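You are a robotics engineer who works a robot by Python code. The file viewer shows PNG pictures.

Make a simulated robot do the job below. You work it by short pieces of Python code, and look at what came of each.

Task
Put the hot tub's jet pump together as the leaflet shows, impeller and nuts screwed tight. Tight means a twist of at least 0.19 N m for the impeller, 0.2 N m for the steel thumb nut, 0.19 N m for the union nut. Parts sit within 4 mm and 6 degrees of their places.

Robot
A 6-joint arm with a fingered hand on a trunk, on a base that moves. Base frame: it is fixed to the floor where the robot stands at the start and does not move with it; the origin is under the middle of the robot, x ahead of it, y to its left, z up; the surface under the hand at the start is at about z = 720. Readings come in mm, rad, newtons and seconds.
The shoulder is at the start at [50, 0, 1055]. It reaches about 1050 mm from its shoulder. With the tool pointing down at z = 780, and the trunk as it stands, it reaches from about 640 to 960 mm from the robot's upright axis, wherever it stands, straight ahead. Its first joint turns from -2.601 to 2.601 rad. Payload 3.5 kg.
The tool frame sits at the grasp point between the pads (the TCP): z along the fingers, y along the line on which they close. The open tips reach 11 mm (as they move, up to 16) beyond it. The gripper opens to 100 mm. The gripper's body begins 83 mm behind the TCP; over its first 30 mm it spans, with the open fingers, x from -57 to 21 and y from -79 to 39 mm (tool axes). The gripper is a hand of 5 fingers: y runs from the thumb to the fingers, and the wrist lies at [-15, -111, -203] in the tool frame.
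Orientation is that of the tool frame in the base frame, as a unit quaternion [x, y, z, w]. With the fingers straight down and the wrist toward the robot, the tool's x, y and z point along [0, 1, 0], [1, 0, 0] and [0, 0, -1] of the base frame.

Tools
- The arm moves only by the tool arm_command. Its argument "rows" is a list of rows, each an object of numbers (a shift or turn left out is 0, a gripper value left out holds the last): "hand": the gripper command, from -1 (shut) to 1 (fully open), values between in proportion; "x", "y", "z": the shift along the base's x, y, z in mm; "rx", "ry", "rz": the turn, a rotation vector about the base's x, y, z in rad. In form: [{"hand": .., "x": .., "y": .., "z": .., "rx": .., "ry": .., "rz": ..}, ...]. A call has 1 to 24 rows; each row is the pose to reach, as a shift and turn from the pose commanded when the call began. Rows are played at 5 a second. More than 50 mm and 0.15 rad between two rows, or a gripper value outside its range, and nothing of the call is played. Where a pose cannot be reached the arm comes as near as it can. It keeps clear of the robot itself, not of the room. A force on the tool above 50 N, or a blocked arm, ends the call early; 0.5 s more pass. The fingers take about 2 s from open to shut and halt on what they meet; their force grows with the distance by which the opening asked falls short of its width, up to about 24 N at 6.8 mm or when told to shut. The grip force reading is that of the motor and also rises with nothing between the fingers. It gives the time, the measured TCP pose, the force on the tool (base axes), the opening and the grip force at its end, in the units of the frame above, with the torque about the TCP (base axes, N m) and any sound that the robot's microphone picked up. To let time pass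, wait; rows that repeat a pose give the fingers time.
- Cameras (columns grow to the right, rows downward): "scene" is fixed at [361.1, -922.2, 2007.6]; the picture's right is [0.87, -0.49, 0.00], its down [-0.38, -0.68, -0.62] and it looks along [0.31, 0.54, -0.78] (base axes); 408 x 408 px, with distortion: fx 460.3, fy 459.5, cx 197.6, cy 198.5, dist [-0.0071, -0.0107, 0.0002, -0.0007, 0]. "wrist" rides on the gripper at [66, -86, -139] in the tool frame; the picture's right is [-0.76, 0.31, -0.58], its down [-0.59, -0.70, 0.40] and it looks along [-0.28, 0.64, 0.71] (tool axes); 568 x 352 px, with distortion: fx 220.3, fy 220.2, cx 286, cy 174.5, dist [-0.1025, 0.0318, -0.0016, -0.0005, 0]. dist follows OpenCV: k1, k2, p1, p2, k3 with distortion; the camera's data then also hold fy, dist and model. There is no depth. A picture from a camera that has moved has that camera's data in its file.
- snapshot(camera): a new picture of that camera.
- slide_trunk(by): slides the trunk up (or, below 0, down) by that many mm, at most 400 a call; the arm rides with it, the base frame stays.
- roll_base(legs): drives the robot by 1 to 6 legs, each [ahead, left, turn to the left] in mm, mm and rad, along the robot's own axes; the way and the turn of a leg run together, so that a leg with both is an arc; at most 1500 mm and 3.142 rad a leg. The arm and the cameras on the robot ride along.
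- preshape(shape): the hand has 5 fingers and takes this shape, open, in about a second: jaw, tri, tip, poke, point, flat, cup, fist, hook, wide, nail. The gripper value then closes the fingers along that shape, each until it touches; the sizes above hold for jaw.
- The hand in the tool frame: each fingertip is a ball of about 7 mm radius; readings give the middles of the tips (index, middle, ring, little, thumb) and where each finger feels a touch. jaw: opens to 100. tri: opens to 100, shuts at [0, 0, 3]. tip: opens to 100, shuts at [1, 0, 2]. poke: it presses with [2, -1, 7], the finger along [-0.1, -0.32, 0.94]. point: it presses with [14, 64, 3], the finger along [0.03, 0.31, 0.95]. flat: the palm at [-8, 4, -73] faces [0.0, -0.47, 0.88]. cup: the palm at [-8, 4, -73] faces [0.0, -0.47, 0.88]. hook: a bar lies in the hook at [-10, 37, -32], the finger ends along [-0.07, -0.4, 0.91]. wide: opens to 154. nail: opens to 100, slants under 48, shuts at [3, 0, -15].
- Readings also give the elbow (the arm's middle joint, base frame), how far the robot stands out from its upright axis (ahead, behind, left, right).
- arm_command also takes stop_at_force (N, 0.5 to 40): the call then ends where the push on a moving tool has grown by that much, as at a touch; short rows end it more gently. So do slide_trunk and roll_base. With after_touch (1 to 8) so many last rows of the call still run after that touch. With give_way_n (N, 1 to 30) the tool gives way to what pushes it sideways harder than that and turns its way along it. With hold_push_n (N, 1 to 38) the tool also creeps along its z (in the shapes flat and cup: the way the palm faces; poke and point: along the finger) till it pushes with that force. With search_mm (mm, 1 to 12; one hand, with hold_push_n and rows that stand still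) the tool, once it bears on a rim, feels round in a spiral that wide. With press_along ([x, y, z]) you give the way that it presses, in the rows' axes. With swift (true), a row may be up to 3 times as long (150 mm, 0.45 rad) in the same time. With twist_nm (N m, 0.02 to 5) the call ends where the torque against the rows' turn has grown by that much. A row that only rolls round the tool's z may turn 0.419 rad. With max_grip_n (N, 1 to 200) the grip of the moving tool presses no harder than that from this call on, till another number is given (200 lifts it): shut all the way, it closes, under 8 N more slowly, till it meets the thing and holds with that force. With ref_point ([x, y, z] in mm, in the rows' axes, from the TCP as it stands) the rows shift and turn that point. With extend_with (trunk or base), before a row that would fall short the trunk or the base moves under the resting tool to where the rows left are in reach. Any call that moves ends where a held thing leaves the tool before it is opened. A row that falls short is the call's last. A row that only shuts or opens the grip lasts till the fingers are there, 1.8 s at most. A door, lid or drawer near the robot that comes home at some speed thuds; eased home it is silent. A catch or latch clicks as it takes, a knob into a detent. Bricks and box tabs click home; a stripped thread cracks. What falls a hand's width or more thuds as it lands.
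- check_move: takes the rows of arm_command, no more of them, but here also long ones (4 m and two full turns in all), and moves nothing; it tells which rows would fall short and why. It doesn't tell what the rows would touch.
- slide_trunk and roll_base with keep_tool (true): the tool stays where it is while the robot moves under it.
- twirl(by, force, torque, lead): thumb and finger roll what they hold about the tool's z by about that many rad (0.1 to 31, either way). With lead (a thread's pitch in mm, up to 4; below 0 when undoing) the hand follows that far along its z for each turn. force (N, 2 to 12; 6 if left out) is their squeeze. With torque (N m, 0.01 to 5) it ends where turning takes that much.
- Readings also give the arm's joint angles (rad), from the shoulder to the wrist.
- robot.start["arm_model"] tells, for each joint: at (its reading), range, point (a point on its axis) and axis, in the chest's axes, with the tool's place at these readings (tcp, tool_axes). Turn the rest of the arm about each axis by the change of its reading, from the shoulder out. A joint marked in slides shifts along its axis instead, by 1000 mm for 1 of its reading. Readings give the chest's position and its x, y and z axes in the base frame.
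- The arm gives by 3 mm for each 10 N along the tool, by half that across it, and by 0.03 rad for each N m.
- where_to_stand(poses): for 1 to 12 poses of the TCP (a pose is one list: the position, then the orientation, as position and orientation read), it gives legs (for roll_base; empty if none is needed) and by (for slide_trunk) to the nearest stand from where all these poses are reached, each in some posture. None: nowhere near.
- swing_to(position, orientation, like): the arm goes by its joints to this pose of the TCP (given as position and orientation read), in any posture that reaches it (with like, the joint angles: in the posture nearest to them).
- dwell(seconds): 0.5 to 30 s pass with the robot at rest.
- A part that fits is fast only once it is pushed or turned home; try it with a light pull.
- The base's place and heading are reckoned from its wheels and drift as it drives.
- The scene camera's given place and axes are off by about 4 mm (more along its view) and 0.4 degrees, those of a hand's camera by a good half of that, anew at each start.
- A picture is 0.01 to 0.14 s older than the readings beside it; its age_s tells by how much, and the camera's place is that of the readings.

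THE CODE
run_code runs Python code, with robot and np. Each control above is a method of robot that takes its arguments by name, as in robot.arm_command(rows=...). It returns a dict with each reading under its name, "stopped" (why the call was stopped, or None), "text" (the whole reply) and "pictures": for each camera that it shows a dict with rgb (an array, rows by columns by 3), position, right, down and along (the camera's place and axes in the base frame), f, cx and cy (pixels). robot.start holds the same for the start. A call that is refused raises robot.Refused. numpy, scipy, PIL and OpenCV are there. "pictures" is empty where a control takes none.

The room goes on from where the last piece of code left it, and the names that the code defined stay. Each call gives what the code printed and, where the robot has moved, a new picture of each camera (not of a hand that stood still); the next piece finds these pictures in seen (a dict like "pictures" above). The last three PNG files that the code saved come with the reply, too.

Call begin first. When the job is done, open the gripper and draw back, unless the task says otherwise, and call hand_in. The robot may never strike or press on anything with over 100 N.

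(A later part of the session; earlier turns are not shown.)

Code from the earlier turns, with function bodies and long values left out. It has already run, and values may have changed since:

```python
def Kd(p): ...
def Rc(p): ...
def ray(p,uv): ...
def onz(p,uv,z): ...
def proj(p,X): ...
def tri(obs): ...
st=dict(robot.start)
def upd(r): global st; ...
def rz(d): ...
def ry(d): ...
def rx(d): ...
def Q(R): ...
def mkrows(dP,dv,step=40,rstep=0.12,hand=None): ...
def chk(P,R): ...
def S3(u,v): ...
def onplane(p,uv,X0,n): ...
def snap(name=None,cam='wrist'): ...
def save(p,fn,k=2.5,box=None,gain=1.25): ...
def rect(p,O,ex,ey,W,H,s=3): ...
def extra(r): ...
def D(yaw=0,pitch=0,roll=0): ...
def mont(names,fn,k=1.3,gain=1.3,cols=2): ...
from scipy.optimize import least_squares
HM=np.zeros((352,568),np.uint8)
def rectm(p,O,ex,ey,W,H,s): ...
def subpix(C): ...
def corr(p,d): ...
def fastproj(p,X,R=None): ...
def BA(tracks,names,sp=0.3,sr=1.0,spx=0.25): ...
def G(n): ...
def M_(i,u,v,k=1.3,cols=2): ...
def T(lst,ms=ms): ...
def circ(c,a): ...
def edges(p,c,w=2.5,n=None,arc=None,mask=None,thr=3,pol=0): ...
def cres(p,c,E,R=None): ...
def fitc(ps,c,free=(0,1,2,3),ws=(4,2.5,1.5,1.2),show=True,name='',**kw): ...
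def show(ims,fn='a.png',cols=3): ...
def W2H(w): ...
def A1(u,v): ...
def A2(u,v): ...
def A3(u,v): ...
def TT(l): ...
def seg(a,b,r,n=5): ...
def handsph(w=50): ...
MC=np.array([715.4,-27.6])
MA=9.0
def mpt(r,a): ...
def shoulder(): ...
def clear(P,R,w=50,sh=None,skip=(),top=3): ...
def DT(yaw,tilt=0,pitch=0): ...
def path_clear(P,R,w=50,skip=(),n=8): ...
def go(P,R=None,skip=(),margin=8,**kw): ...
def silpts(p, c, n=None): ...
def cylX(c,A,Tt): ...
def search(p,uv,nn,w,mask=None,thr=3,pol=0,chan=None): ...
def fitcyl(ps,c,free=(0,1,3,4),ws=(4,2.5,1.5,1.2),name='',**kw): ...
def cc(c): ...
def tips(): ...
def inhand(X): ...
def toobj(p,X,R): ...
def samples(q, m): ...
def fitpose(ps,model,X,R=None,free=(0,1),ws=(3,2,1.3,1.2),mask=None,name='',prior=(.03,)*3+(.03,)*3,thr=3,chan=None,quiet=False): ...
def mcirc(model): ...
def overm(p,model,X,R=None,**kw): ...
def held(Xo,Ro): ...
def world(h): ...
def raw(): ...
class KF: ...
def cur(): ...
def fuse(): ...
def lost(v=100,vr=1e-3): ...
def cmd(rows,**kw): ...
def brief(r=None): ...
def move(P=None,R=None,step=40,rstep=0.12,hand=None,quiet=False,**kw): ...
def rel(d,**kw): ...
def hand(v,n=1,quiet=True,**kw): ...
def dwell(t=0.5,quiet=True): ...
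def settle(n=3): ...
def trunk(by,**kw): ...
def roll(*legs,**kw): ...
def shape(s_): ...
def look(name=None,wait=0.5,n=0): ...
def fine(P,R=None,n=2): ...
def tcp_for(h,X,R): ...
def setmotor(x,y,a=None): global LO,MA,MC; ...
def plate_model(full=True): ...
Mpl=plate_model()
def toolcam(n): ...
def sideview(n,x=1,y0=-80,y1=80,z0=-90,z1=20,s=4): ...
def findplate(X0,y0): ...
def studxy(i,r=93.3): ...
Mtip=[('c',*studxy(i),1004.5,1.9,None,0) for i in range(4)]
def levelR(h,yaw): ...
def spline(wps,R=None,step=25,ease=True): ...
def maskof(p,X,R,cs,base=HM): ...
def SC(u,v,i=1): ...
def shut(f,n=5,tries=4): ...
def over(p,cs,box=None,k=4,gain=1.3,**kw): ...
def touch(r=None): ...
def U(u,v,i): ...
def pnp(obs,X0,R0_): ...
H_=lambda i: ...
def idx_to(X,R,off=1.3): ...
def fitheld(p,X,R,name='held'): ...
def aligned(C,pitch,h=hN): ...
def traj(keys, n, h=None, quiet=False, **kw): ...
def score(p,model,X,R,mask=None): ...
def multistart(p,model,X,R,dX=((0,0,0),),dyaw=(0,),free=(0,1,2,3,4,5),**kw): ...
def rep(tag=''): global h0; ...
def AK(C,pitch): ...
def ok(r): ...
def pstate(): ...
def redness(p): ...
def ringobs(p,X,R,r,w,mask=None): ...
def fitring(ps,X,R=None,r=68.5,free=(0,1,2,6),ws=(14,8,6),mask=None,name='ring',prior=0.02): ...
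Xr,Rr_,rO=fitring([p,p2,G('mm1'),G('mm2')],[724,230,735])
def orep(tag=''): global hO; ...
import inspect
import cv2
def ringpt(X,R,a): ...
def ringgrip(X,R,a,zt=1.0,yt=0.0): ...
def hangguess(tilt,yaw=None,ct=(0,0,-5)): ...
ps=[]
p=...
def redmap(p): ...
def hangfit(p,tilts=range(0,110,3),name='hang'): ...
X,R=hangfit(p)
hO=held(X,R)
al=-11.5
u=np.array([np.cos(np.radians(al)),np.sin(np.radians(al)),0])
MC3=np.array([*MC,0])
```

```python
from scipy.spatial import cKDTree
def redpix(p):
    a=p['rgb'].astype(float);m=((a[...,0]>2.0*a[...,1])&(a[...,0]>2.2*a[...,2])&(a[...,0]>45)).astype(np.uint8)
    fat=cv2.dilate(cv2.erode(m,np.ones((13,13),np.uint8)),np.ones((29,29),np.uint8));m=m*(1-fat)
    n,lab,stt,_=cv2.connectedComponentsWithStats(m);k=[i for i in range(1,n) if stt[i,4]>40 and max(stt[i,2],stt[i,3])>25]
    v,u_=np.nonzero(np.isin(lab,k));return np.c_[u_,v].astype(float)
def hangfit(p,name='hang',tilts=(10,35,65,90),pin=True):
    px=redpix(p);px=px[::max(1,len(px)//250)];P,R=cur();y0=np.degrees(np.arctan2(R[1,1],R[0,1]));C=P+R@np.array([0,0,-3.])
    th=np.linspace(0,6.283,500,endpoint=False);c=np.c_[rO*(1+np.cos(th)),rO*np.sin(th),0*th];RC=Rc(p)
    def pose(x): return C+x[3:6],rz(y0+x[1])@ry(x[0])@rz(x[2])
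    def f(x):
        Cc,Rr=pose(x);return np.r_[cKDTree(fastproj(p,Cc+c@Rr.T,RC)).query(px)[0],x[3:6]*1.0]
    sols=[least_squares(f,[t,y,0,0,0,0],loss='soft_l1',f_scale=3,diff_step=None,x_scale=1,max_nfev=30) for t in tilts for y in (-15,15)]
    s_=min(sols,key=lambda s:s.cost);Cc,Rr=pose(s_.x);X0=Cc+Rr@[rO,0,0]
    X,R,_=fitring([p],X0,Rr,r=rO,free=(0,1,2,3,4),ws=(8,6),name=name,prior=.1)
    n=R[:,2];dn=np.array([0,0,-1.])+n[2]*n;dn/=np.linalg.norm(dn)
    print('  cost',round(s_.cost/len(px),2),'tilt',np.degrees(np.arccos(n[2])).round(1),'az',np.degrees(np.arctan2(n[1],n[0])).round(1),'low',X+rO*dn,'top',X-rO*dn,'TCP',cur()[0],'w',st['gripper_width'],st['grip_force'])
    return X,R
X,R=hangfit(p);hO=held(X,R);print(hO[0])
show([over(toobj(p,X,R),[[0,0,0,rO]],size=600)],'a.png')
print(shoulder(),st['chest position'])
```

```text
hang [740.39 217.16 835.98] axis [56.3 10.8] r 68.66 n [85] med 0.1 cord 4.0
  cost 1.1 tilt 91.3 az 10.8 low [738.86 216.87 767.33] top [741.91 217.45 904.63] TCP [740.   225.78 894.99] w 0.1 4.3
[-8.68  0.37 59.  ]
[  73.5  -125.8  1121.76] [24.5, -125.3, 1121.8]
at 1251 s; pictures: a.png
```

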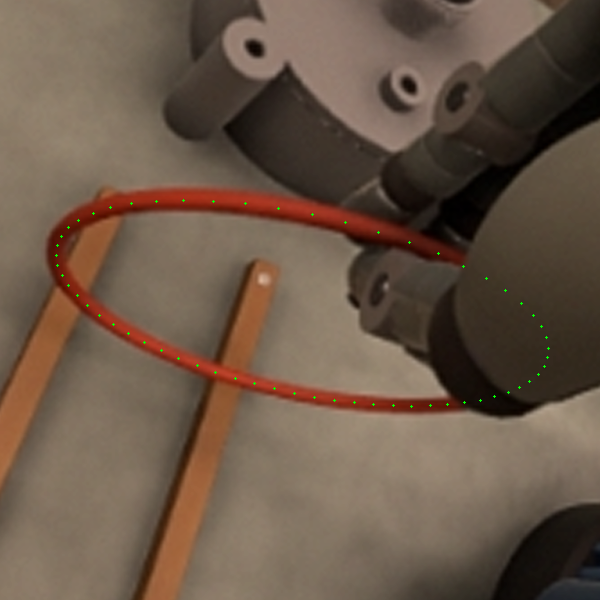

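```python
STUD=np.array([mpt(93.3,45+90*i)[:2] for i in range(4)]);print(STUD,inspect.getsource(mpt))
def uvec(a): return np.array([np.cos(np.radians(a)),np.sin(np.radians(a)),0])
def laypose(al,phi,rb=69.5,zb=925.5):
    u=uvec(al);B=MC3+rb*u+[0,0,zb];top=B+2*rO*(-u*np.cos(np.radians(phi))+np.array([0,0,np.sin(np.radians(phi))]))
    return (B+top)/2,rz(al)@ry(phi),top
for al in (-20,-16,-12,-8,-4):
    cs=[];hs=[]
    for phi in (90,75,60,45,35,25,15,8,4):
        X,R,top=laypose(al,phi);pts=np.array([ringpt(X,R,a) for a in range(0,360,3)])
        d=np.hypot(np.maximum(np.linalg.norm(pts[:,None,:2]-STUD[None],axis=2),0),np.maximum(pts[:,2:3]-1004.5,0)).min()-5.5;cs.append(round(d))
        Rt=D(al-8,10*(1-phi/90)+2);c=clear(top+Rt[:,2]*4,Rt,2,skip=('motor','ridge'),top=1);hs.append((c[0][0][0],c[0][0][1][-2:]))
    print(al,cs,hs,c[1:])
```

```text
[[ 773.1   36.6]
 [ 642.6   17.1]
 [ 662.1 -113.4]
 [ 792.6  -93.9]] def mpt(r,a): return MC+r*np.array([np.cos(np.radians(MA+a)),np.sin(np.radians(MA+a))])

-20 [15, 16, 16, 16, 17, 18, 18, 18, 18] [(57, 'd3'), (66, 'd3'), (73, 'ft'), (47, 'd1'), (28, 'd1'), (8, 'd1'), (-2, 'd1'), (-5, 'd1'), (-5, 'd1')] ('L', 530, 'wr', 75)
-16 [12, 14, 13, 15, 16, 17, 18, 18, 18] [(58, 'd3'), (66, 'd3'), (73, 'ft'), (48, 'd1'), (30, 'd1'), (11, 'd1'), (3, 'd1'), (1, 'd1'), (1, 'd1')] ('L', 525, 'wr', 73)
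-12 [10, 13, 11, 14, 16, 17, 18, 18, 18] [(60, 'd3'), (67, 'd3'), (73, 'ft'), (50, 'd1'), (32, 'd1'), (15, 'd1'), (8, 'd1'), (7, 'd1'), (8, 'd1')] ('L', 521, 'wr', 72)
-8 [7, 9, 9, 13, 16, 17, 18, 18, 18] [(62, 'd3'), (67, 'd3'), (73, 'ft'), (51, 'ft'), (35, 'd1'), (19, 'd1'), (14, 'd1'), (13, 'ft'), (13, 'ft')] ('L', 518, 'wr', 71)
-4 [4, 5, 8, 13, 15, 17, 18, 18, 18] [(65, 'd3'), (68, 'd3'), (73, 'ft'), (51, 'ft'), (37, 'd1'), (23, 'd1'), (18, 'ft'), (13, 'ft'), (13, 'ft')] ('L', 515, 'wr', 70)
at 1251 s; pictures: none, as the robot has not moved
```

```python
al=-8;u=uvec(al)
r=spline([[745,222,1020],[750,205,1150]],D(0),step=16)
print(np.array(st['fingertips'])[[0,1,4]])
p=look('h2');X,R=hangfit(p,tilts=(80,95));hO=held(X,R);print(hO[0])
assert not r['stopped'] and X[2]-rO>1012
Rt=D(al-10.5);T=MC3+69.5*u+[0,0,1155]+8*uvec(al+90)
r=spline([T],Rt,step=14)
dwell(1.5)
p=look('h3');X,R=hangfit(p,tilts=(80,95));hO=held(X,R);print(hO[0])
show([cv2.resize(p['rgb'],None,fx=2,fy=2,interpolation=cv2.INTER_CUBIC)],'a.png')
```

```text
P [ 749.9  205.1 1150.2] ypr [-0.   0.1 -0. ] F [-0.4, 1.2, 0.4] M [0.01, 0.0, 0.02] w 0.1 g 3.7 touch: [[7.1, 1.4, -1.5], -, -, -, -] | stops so far: 1
[[ 8.8  5.   1.1]
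 [-9.6  5.4  4.2]
 [-0.4 -5.1  1.8]]
hang [ 747.74  196.35 1091.71] axis [56.2 10.5] r 68.66 n [88] med 0.09 cord 4.0
  cost 1.04 tilt 93.2 az 10.5 low [ 743.92  195.64 1023.16] top [ 751.55  197.06 1160.26] TCP [ 749.96  205.2  1150.28] w 0.1 4.1
[-8.78 -2.1  58.59]
P [ 788.1  -40.4 1154.7] ypr [-18.5   0.   -0. ] F [0.0, -0.1, 0.4] M [0.01, -0.01, -0.01] w 0.1 g 4.2 touch: [[6.9, 1.0, -2.0], -, -, -, -] | stops so far: 1
hang [ 782.52  -43.4  1094.68] axis [ 49.5 -28.4] r 68.66 n [107] med 0.09 cord 3.9
  cost 1.03 tilt 95.3 az -29.8 low [ 777.04  -40.26 1026.31] top [ 787.99  -46.54 1163.05] TCP [ 788.41  -40.51 1154.61] w 0.0 4.1
[-4.49 -4.62 59.95]
at 1263 s; pictures: scene, wrist, a.png
```

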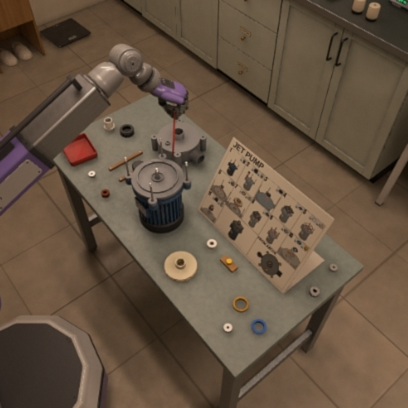

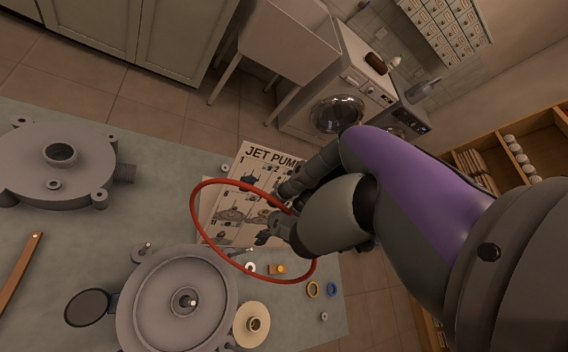

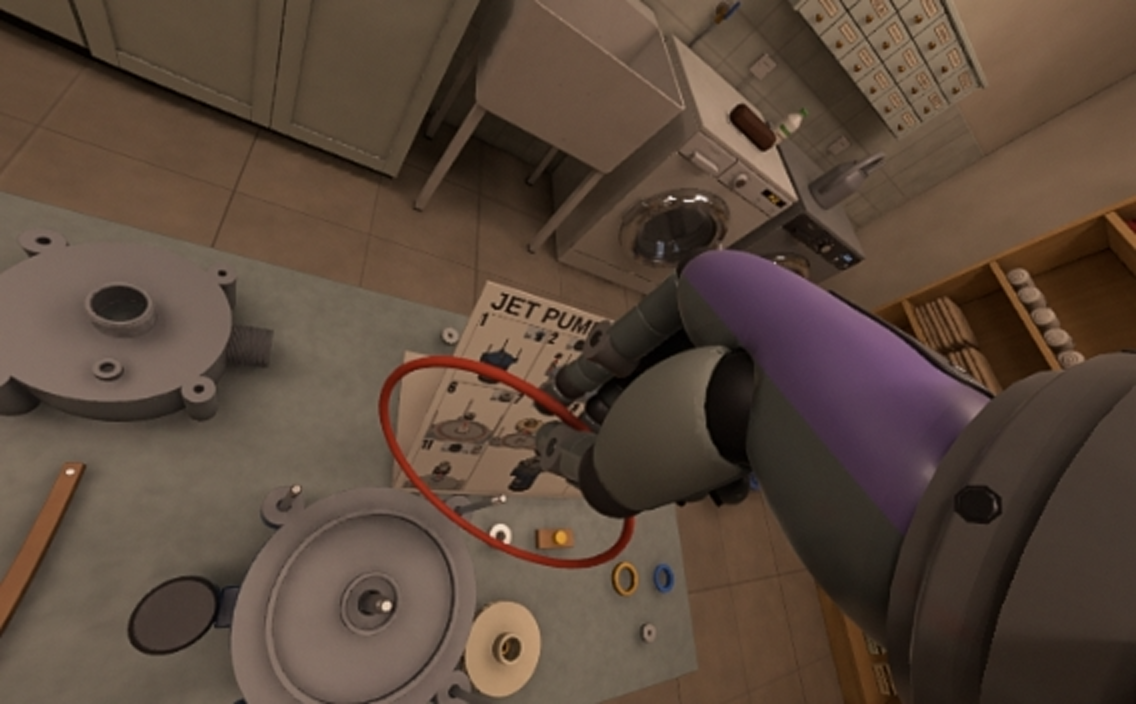

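```python
p3=p
for i in range(4):
    p=look('h4',wait=0.5+0.2*i);X,R=hangfit(p,tilts=(90,))
Xp,Rp=fitpose([p3,p],Mpl,[*MC,915.4],rz(MA),free=(0,1),ws=(4,2,1.3),name='plate')
print(Mtip)
show([overm(p,Mpl,Xp,Rp,size=700)],'a.png')
```

```text
hang [ 782.8   -43.53 1094.69] axis [ 49.6 -28.3] r 68.66 n [107] med 0.08 cord 3.9
  cost 1.01 tilt 95.0 az -29.7 low [ 777.63  -40.58 1026.29] top [ 787.97  -46.48 1163.1 ] TCP [ 788.41  -40.51 1154.61] w 0.0 3.9
hang [ 782.7   -43.47 1094.75] axis [ 49.6 -28.3] r 68.66 n [106] med 0.09 cord 3.9
  cost 1.05 tilt 95.0 az -29.7 low [ 777.48  -40.49 1026.35] top [ 787.91  -46.45 1163.15] TCP [ 788.41  -40.51 1154.61] w 0.0 4.2
hang [ 782.69  -43.44 1094.74] axis [ 49.6 -28.3] r 68.66 n [106] med 0.1 cord 3.9
  cost 1.04 tilt 95.0 az -29.7 low [ 777.48  -40.47 1026.34] top [ 787.89  -46.42 1163.14] TCP [ 788.41  -40.51 1154.61] w 0.0 3.3
hang [ 782.68  -43.48 1094.72] axis [ 49.6 -28.3] r 68.66 n [107] med 0.07 cord 3.9
  cost 1.06 tilt 95.1 az -29.7 low [ 777.4   -40.47 1026.32] top [ 787.96  -46.5  1163.11] TCP [ 788.41  -40.51 1154.61] w 0.0 3.9
plate X [718.82 -37.21 915.4 ] axis [0. 0.] yaw 8.5 n [186, 185] med 0.24
[('c', np.float64(65.97306268470489), np.float64(65.97306268470487), 1004.5, 1.9, None, 0), ('c', np.float64(-65.97306268470487), np.float64(65.97306268470489), 1004.5, 1.9, None, 0), ('c', np.float64(-65.9730626847049), np.float64(-65.97306268470487), 1004.5, 1.9, None, 0), ('c', np.float64(65.97306268470487), np.float64(-65.9730626847049), 1004.5, 1.9, None, 0)]
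at 1266 s; pictures: scene, wrist, a.png
```

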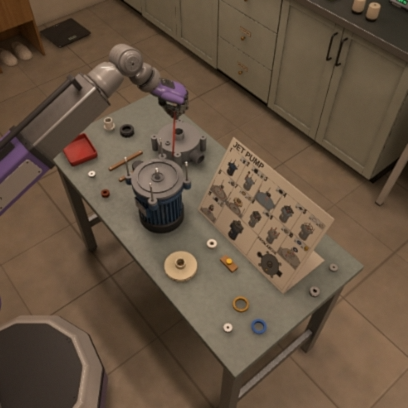

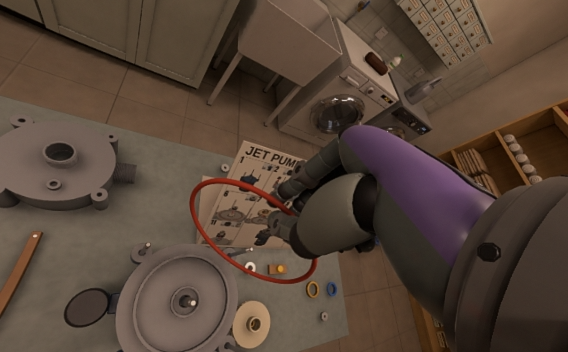

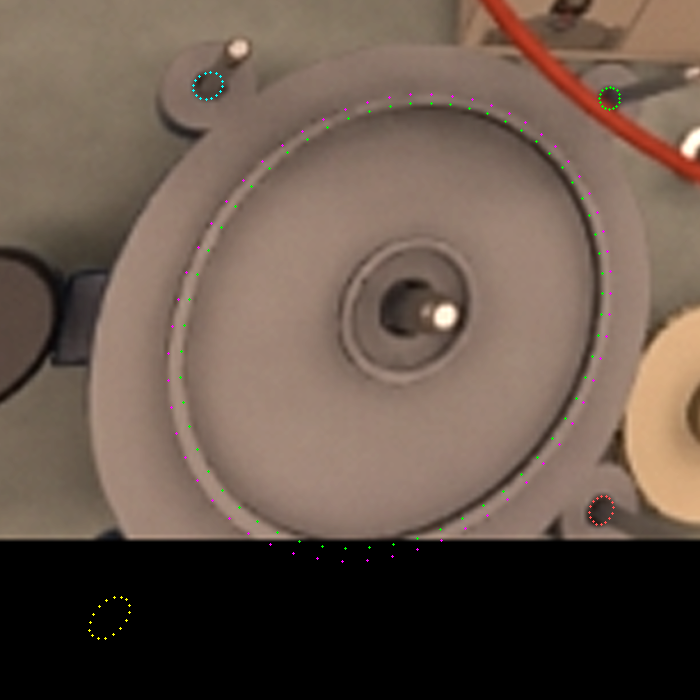

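```python
al=-11;u=uvec(al)
def lowpt(X,R):
    n=R[:,2];dn=np.array([0,0,-1.])+n[2]*n;dn/=np.linalg.norm(dn);return X+rO*dn
def ringclr(X,R):
    pts=np.array([ringpt(X,R,a) for a in range(0,360,3)])
    return (np.hypot(np.linalg.norm(pts[:,None,:2]-STUD[None],axis=2),np.maximum(pts[:,2:3]-1004.5,0)).min(0)-5.5).round(0)
r=spline([[794,-48,1150]],D(0),step=2.5);dwell(1)
p=look('h5');X,R=hangfit(p,tilts=(90,));hO=held(X,R)
L=lowpt(X,R);print('low rel',(L-MC3)@u,(L-MC3)@uvec(al+90))
for dz in (30,60,90,96): print(dz,ringclr(X-[0,0,dz],R))
```

```text
P [ 793.5  -47.6 1150.1] ypr [ 0.  0. -0.] F [0.1, -1.1, 0.1] M [0.01, 0.04, 0.02] w 0.0 g 4.5 touch: [[10.0, 6.7, -3.6], -, -, -, -] | stops so far: 1
hang [ 788.55  -51.88 1090.38] axis [ 56.  -10.8] r 68.66 n [106] med 0.03 cord 3.9
  cost 1.05 tilt 95.0 az -10.9 low [ 782.64  -50.74 1021.98] top [ 794.46  -53.02 1158.78] TCP [ 793.09  -47.17 1150.24] w 0.0 3.7
low rel 66.19574380854958 0.3008172599692524
30 [ 38. 146. 108.  11.]
60 [ 30. 146. 107.  11.]
90 [ 29. 146. 107.  11.]
96 [ 29. 146. 107.  11.]
at 1269 s; pictures: scene, wrist
```

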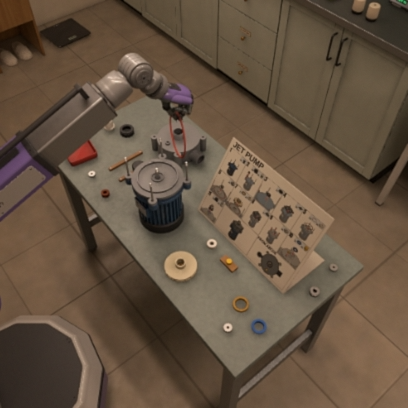

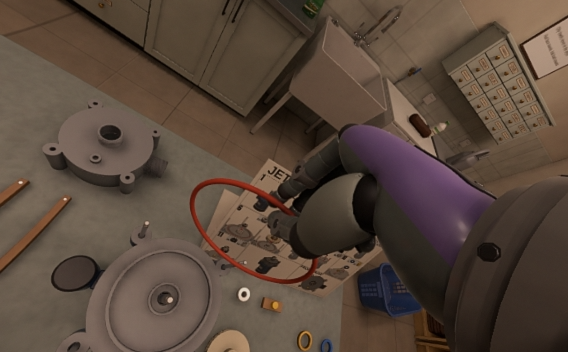

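```python
P,_=cur();r=spline([P+6*u+[0,0,-10],P+6*u+[0,0,-84]],step=8);dwell(.7)
p=look('h6');X,R=hangfit(p,tilts=(90,));hO=held(X,R)
Xp,Rp=fitpose([p],Mpl,[*MC,915.4],rz(MA),free=(0,1),ws=(4,2,1.3),name='plate')
L=lowpt(X,R);print('low rel',(L-Xp)@u,(L-Xp)@uvec(al+90),L[2],ringclr(X,R))
show([overm(p,Mpl,Xp,Rp,size=800)],'a.png')
```

```text
P [ 799.   -48.2 1066.4] ypr [0.  0.1 0.1] F [-0.5, 0.5, -0.4] M [-0.02, -0.03, 0.01] w 0.0 g 3.9 touch: [[9.5, 5.7, -4.5], -, -, -, -] | stops so far: 1
hang [ 793.77  -51.94 1006.77] axis [56.4 -8.7] r 68.66 n [106] med 0.1 cord 3.9
  cost 0.97 tilt 95.6 az -8.7 low [787.1  -50.92 938.44] top [ 800.44  -52.97 1075.1 ] TCP [ 798.95  -48.2  1066.51] w 0.0 3.9
plate X [716.69 -37.56 915.4 ] axis [0. 0.] yaw 8.5 n [149] med 0.24
low rel 71.66792275328923 0.32760889593449133 938.4363714590751 [ 31. 149. 114.   5.]
at 1273 s; pictures: scene, wrist, a.png
```

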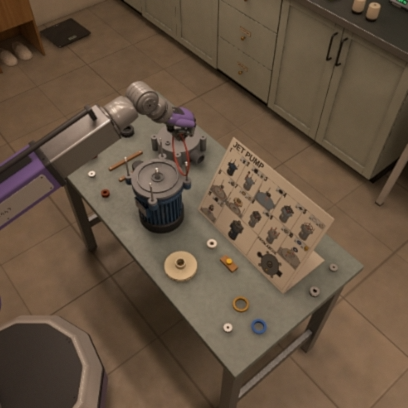

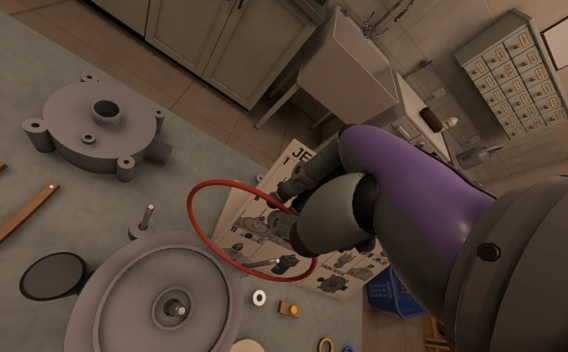

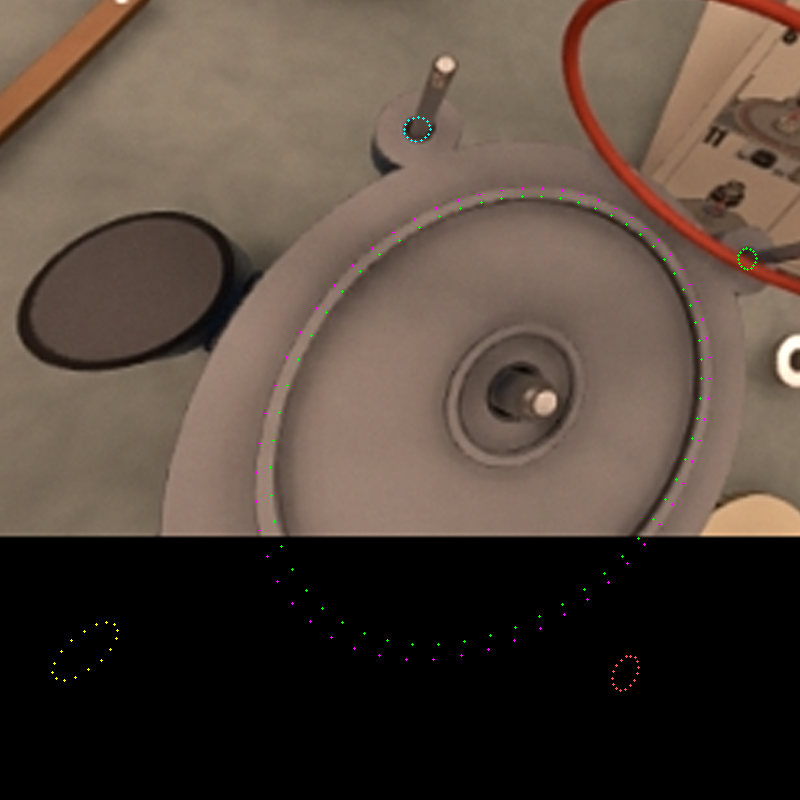

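```python
def layP(phi,lat=3.5,rb=69.,off=7.,pitch=0,yaw=0):
    X,R,top=laypose(al,phi,rb=rb);Rt=D(yaw,pitch);return top+Rt[:,2]*off+lat*uvec(al+90),Rt
def layrep(tag,tl):
    global hO
    p=look(tag);X,R=hangfit(p,tilts=tl);hO=held(X,R);L=lowpt(X,R)
    print('  low rel',((L-MC3)@u).round(1),((L-MC3)@uvec(al+90)).round(1),L[2].round(1),'centre lat',((X-MC3)@uvec(al+90)).round(1),ringclr(X,R),touch());return p,X,R
r=rel([0,0,-12],step=2.5)
p,X,R=layrep('h7',(90,))
r=spline([layP(f)[0] for f in (90,82,75,68)],step=6)
p,X,R=layrep('h8',(70,))
show([over(toobj(p,X,R),[[0,0,0,rO]],size=700,pad=30)],'a.png')
```

```text
P [ 799.   -48.1 1054.5] ypr [0.  0.1 0.1] F [0.3, 0.1, 1.1] M [0.02, 0.01, -0.03] w 0.0 g 3.7 stops so far: 1
hang [794.3  -52.09 996.34] axis [56.8 -5.5] r 68.66 n [106] med 0.11 cord 3.9
  cost 1.08 tilt 95.6 az -5.5 low [787.67 -51.45 928.  ] top [ 800.94  -52.73 1064.68] TCP [ 799.11  -48.09 1054.46] w 0.0 4.2
  low rel 71.3 0.6 928.0 centre lat 1.2 [ 29. 147. 118.   2.] 
P [ 735.3  -38.4 1045.7] ypr [0.  0.1 0.1] F [-0.9, -0.9, 0.6] M [0.01, 0.01, -0.01] w 0.0 g 4.5 stops so far: 1
hang [762.8  -47.59 991.23] axis [53.6  2.4] r 68.66 n [62] med 0.11 cord 3.6
  cost 1.14 tilt 69.3 az 2.5 low [786.99 -46.52 926.98] top [ 738.6   -48.66 1055.48] TCP [ 735.14  -38.48 1045.57] w 0.0 4.0
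  low rel 69.7 5.3 927.0 centre lat -0.4 [ 13. 101.  87.   4.]
at 1279 s; pictures: scene, wrist, a.png
```

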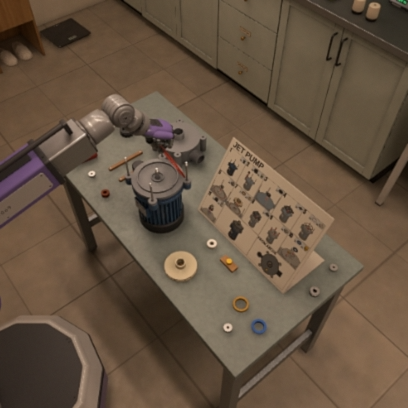

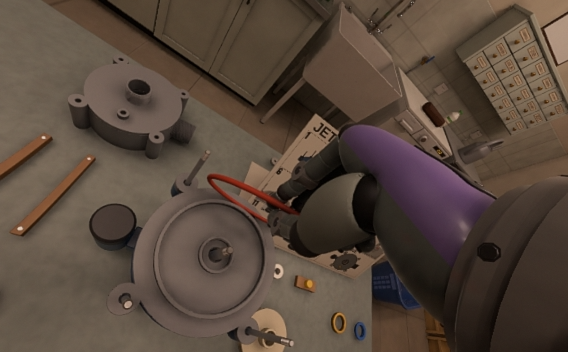

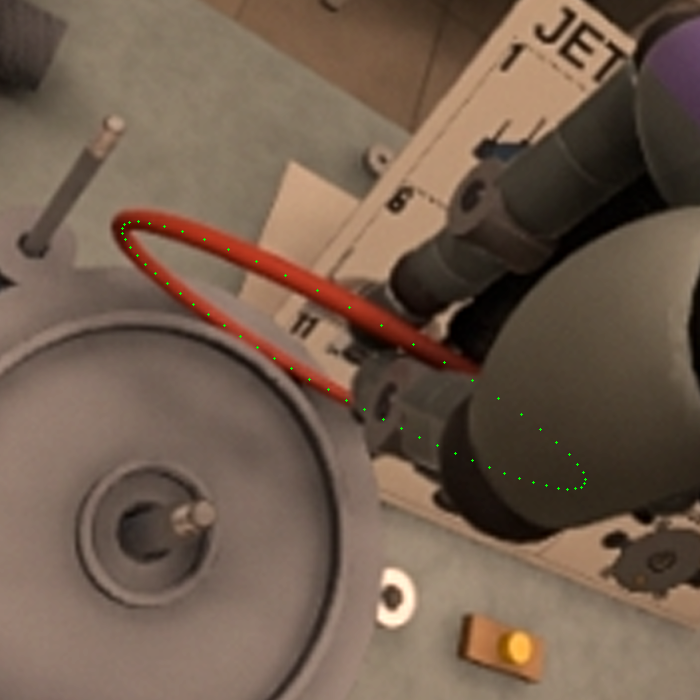

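```python
r=spline([layP(f,pitch=2)[0] for f in (60,52,45)],D(-3,2),step=6)
p,X,R=layrep('h9',(45,));a=over(toobj(p,X,R),[[0,0,0,rO]],size=600,pad=30)
P,Rt=layP(28,pitch=5,yaw=-7);print(clear(P,Rt,2,skip=('motor','ridge')),chk(P,Rt)['text'][:40])
r=spline([layP(f,pitch=5)[0] for f in (39,33,28)],Rt,step=5)
p,X,R=layrep('h10',(28,))
show([a,over(toobj(p,X,R),[[0,0,0,rO]],size=600,pad=30)],'a.png')
```

```text
P [ 690.4  -29.6 1015.8] ypr [-3.  2. -0.] F [-0.3, 0.1, -0.3] M [0.01, 0.03, 0.02] w 0.0 g 4.1 stops so far: 1
hang [ 660.78 -161.22 1057.87] axis [ 51. -24.] r 68.66 n [15] med 0.17 cord 4.3
  cost 12.02 tilt 79.6 az -25.2 low [ 671.96 -166.48  990.33] top [ 649.6  -155.95 1125.41] TCP [ 690.41  -29.6  1015.89] w 0.0 4.1
  low rel -20.4 -134.4 990.3 centre lat -131.4 [160. 129.  23.  99.] 
([(17, 'stud1', 'hand'), (34, 'shaft', 'hand'), (40, 'stud2', 'hand')], 'L', 513, 'wr', 68) every row is in reach
fingertips at the 
P [666.5 -25.  982.9] ypr [-7.   4.9  0. ] F [-0.1, 0.0, 0.7] M [0.03, 0.02, -0.01] w 0.0 g 4.2 stops so far: 1
hang [ 637.35   28.53 1038.67] axis [ 29.3 -24.1] r 68.66 n [8] med 0.12 cord 4.3
  cost 19.57 tilt 41.5 az -39.5 low [677.03  -4.21 993.19] top [ 597.66   61.27 1084.14] TCP [666.52 -24.95 982.9 ] w 0.0 3.7
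  low rel -46.3 25.8 993.2 centre lat 50.4 [ 72.  34.  80. 141.]
at 1286 s; pictures: scene, wrist, a.png
```

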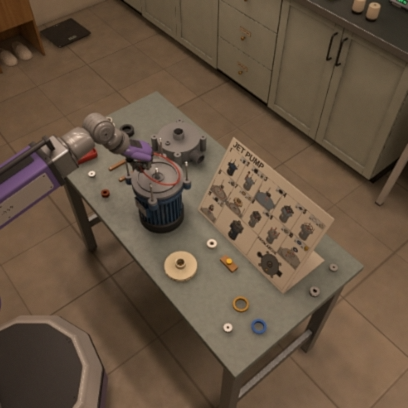

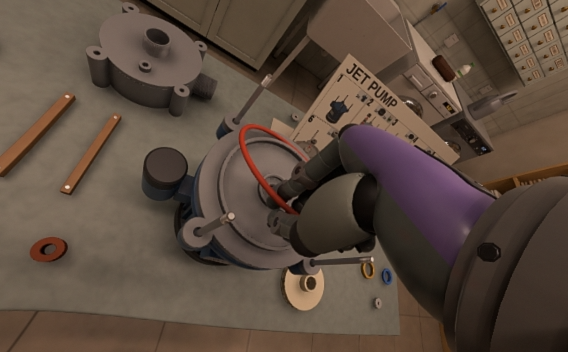

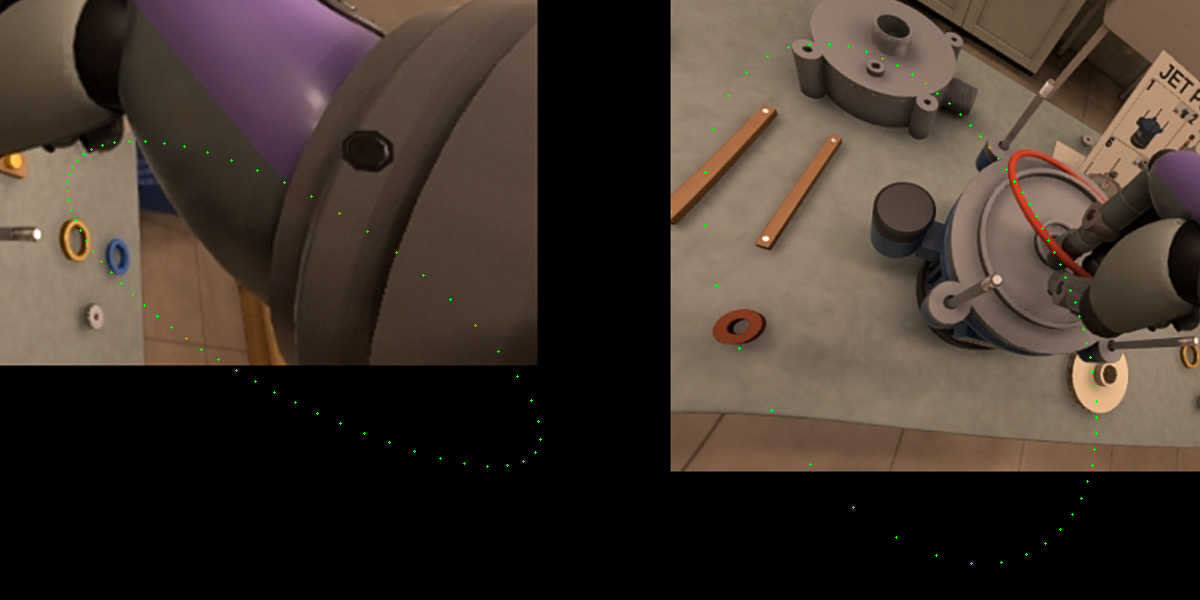

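```python
def layfit(p,phi):
    global hO
    X0,R0_,_=laypose(al,phi);X,R,_=fitring([p],X0,R0_,r=rO,free=(0,1,2,3,4),ws=(16,10,6),prior=.05);hO=held(X,R);L=lowpt(X,R)
    Xp,Rp=fitpose([p],Mpl,[*MC,915.4],rz(MA),free=(0,1),ws=(3,2,1.3),name='plate',mask=HM)
    print('  tilt',np.degrees(np.arccos(R[2,2])).round(1),'low rel',((L-Xp)@u).round(1),((L-Xp)@uvec(al+90)).round(1),L[2].round(1),'centre',((X-Xp)@u).round(1),((X-Xp)@uvec(al+90)).round(1),touch());return X,R
X,R=layfit(p,28)
show([over(toobj(p,X,R),[[0,0,0,rO]],size=800,pad=30)],'a.png')
```

```text
ring [727.08 -38.97 959.74] axis [28.4 -5.8] r 68.66 n [54] med 0.1 cord 3.9
plate X [716.92 -37.73 915.4 ] axis [0. 0.] yaw 8.5 n [119] med 0.18
  tilt 30.4 low rel 69.4 0.1 925.0 centre 10.2 0.7
at 1286 s; pictures: a.png
```

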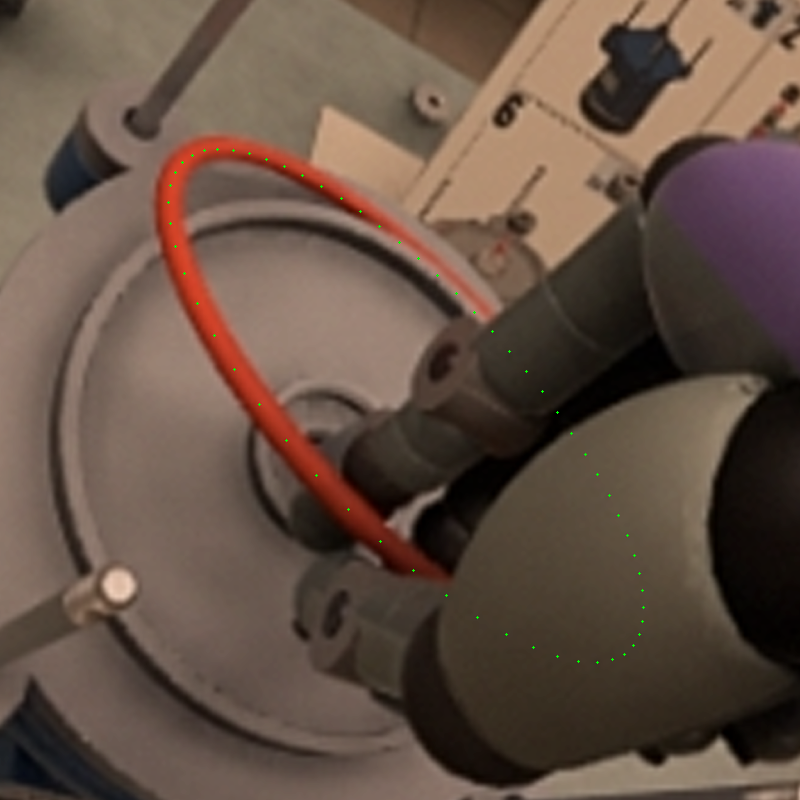

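```python
P,Rt=layP(8.5,pitch=7,yaw=-8,rb=68,off=8);print(P,clear(P,Rt,12,skip=('motor',)),chk(P,Rt)['text'][:40])
r=spline([layP(f,pitch=6,rb=68.5,off=8)[0] for f in (22,17)],D(-8,6),step=5)
r=move(P+[0,0,6],Rt,step=4,stop_at_force=3)
p=look('h11');X,R=layfit(p,11);print(tips()[[0,1,4]])
show([over(toobj(p,X,R),[[0,0,0,rO]],size=800,pad=30)],'a.png')
```

```text
[650.73 -21.89 937.86] ([(8, 'ridge', 'hand'), (11, 'stud1', 'hand'), (17, 'shaft', 'hand')], 'L', 501, 'wr', 65) every row is in reach
fingertips at the 
P [667.  -24.7 983.1] ypr [-6.8  4.6  0.1] F [0.0, 0.4, -0.6] M [0.03, 0.01, 0.0] w 0.0 g 4.3 stops so far: 1 | stopped in row 2: the held thing left the tool; the commanded pose is now the measured one
P [650.1 -21.1 944.2] ypr [-7.8  7.   0.1] F [0.3, 1.0, 0.4] M [0.03, 0.03, 0.04] w 0.0 g 4.3 stops so far: 1
ring [718.25 -35.97 943.39] axis [12.  -0.9] r 68.66 n [51] med 0.14 cord 4.2
plate X [717.4  -36.65 915.4 ] axis [0. 0.] yaw 8.5 n [104] med 0.19
  tilt 12.2 low rel 67.4 8.5 928.9 centre 0.7 0.8 
[[660.91 -12.64 940.74]
 [651.71 -29.94 939.01]
 [648.42 -19.2  942.43]]
at 1290 s; pictures: scene, wrist, a.png
```

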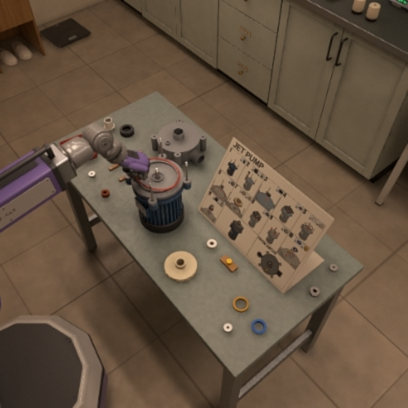

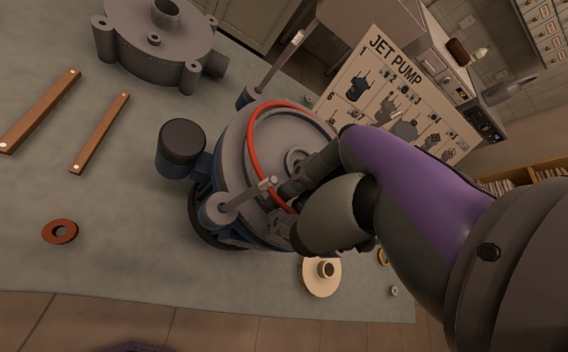

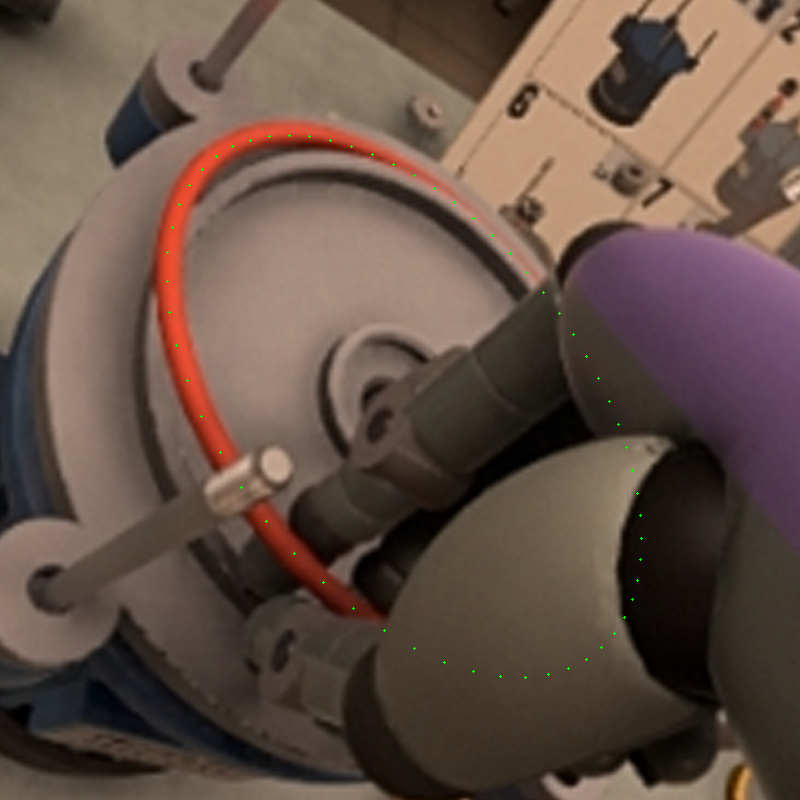

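```python
r=hand(W2H(14),4,quiet=False,max_grip_n=200)
p=look('h12')
r=rel([4,0,25],step=8,quiet=True);r=rel([10,-3,60],step=15,quiet=True)
p2=look('h13')
X,R,_=fitring([p,p2],[*MC,926],np.eye(3),r=rO,free=(0,1,2,3,4),ws=(12,8,6),prior=.05)
show([over(q,[[*MC,925.5,rO]],size=700,pad=25) for q in (p,p2)],'a.png')
```

```text
P [650.  -20.9 944.4] ypr [-7.8  7.   0.1] F [-0.2, -0.4, 1.0] M [-0.03, -0.01, 0.01] w 13.6 g 0.1 mean force: [0.1, -0.04, 0.21] | stops so far: 1
ring [716.79 -36.39 932.54] axis [-1.8  4.8] r 68.66 n [44, 61] med 0.33 cord 4.9
at 1295 s; pictures: scene, wrist, a.png
```

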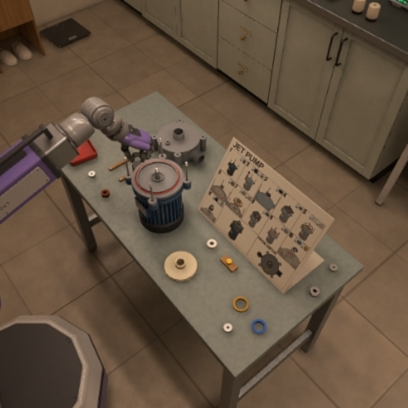

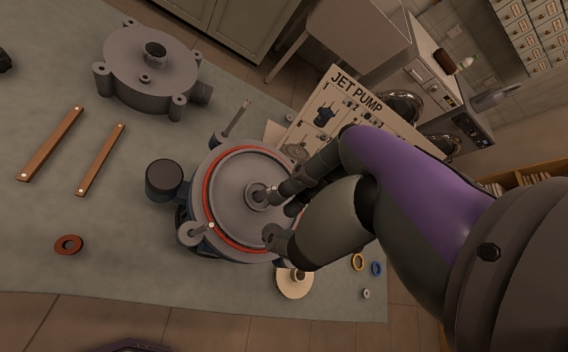

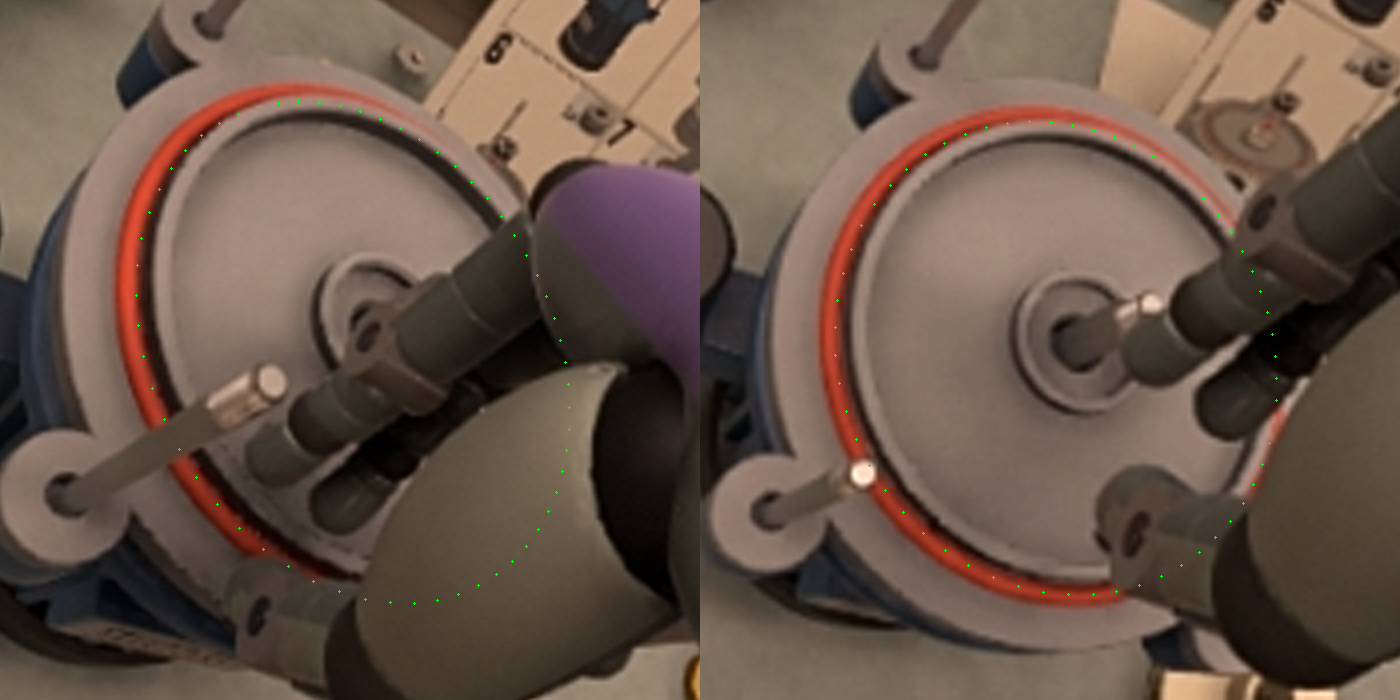

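```python
go([690,-50,1060],D(-10));go([760,-90,1060],D(-25))
pa=look('h14')
go([740,-130,1050],D(-50))
pb=look('h15')
X,R,_=fitring([p2,pa,pb],[*MC,927],np.eye(3),r=rO,free=(0,1,2,3,4),ws=(12,8,6),prior=.05)
Xp,Rp=fitpose([p2,pa,pb],Mpl,[*MC,915.4],rz(MA),free=(0,1,2),ws=(3,2,1.3),name='plate',mask=HM)
show([over(q,[[*Xp[:2],925.5,rO]],size=750,pad=25) for q in (pa,pb)],'a.png')
```

```text
P [ 689.7  -50.2 1059.8] ypr [-10.   0.  -0.] F [-0.1, -0.2, 0.5] M [-0.02, 0.02, 0.01] w 13.6 g 0.2 stops so far: 1
P [ 759.9  -89.9 1059.5] ypr [-25.1  -0.   -0.1] F [0.9, -1.1, 0.2] M [-0.03, -0.01, 0.02] w 13.6 g 0.0 stops so far: 1
P [ 740.4 -130.1 1050.2] ypr [-50.    0.1   0. ] F [-0.2, -0.2, 0.8] M [0.02, -0.01, 0.02] w 13.6 g 0.1 stops so far: 1
ring [716.8  -36.63 928.8 ] axis [-0.1  0.3] r 68.66 n [59, 99, 83] med 0.14 cord 4.1
plate X [717.5  -36.52 915.39] axis [0. 0.] yaw 8.5 n [142, 192, 160] med 0.25
at 1299 s; pictures: scene, wrist, a.png
```

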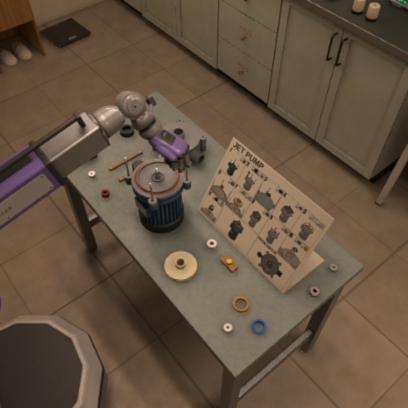

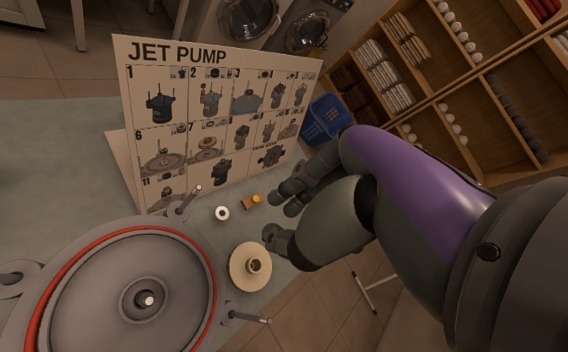

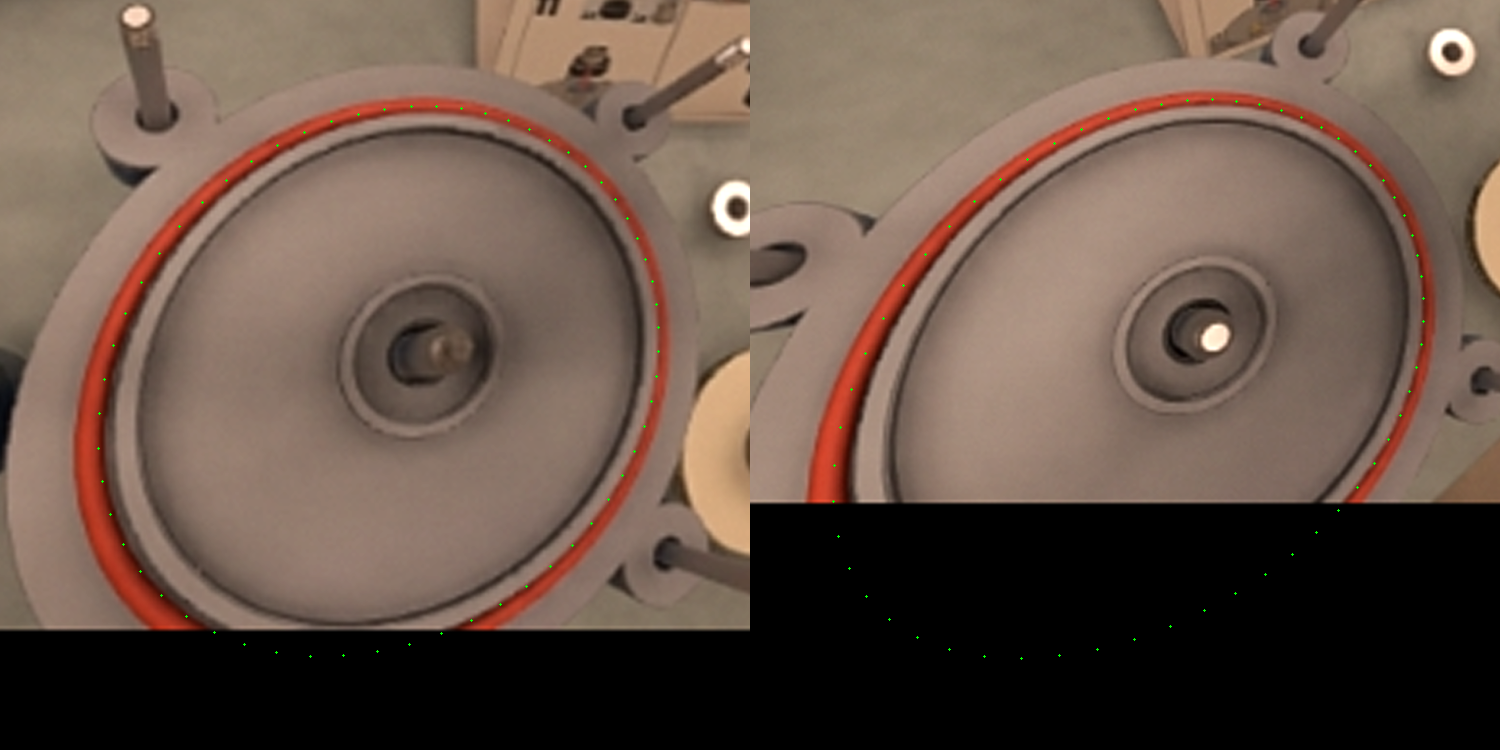

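```python
setmotor(717.5,-37.3,8.5);print(MC,MA)
go([760,-230,1000],D(-20))
hand(W2H(44),3);shape('nail');hand(W2H(44),3);print(st['gripper_width'],np.array(st['fingertips']))
go([800,-240,830],D(-15));pa=look('s1')
go([790,-265,790],D(0));pb=look('s2')
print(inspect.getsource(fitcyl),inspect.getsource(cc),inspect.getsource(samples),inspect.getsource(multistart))
show([over(q,[[809,-229,727.7,16.2],[809,-229,727.7,7.4]],size=700,pad=25) for q in (pa,pb)],'a.png')
```

```text
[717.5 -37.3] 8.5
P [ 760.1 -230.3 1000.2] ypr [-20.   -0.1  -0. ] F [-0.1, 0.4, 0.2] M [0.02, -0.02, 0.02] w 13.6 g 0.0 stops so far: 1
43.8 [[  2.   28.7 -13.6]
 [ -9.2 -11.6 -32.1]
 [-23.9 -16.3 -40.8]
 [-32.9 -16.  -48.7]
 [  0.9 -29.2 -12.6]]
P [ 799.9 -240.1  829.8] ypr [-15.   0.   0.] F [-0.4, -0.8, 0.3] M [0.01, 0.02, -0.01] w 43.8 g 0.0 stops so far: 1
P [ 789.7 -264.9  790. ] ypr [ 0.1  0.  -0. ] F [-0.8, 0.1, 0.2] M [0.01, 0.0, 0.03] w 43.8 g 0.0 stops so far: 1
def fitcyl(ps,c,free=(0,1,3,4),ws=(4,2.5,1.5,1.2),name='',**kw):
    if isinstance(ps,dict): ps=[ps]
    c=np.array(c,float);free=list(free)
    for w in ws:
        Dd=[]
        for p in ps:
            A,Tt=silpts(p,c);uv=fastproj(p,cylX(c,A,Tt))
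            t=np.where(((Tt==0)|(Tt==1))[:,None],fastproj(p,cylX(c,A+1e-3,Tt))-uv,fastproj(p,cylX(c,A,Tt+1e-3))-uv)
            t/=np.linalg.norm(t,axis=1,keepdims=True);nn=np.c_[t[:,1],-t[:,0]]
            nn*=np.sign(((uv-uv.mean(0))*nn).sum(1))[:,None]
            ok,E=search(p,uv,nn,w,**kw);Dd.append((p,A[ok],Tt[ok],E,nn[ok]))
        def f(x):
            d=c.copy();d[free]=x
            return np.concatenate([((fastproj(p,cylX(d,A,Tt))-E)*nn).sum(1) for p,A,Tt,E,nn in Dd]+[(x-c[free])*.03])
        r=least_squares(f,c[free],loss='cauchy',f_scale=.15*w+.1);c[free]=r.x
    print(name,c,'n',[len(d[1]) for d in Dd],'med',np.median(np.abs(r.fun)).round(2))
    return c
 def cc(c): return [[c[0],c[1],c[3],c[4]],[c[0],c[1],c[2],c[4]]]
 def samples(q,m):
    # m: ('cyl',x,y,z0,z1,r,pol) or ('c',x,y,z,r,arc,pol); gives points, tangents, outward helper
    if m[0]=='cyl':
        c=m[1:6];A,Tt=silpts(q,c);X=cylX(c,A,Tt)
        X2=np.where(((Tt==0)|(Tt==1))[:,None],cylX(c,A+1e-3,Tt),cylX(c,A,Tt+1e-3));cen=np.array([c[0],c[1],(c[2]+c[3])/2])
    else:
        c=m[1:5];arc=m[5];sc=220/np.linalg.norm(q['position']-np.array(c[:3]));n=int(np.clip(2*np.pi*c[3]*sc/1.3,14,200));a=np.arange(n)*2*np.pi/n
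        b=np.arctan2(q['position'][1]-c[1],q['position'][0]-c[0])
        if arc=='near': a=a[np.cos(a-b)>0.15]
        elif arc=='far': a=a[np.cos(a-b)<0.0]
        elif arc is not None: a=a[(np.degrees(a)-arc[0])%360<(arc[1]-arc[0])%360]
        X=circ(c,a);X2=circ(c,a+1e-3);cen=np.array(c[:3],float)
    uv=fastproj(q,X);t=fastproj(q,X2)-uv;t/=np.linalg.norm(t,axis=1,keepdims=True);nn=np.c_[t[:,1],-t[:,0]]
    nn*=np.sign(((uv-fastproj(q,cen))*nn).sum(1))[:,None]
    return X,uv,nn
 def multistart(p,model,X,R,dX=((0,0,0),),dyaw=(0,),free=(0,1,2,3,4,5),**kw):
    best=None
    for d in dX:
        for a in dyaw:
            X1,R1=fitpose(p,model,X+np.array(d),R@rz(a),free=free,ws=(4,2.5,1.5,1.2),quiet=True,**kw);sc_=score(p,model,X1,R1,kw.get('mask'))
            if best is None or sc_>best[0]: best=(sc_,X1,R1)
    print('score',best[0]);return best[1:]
at 1308 s; pictures: scene, wrist, a.png
```

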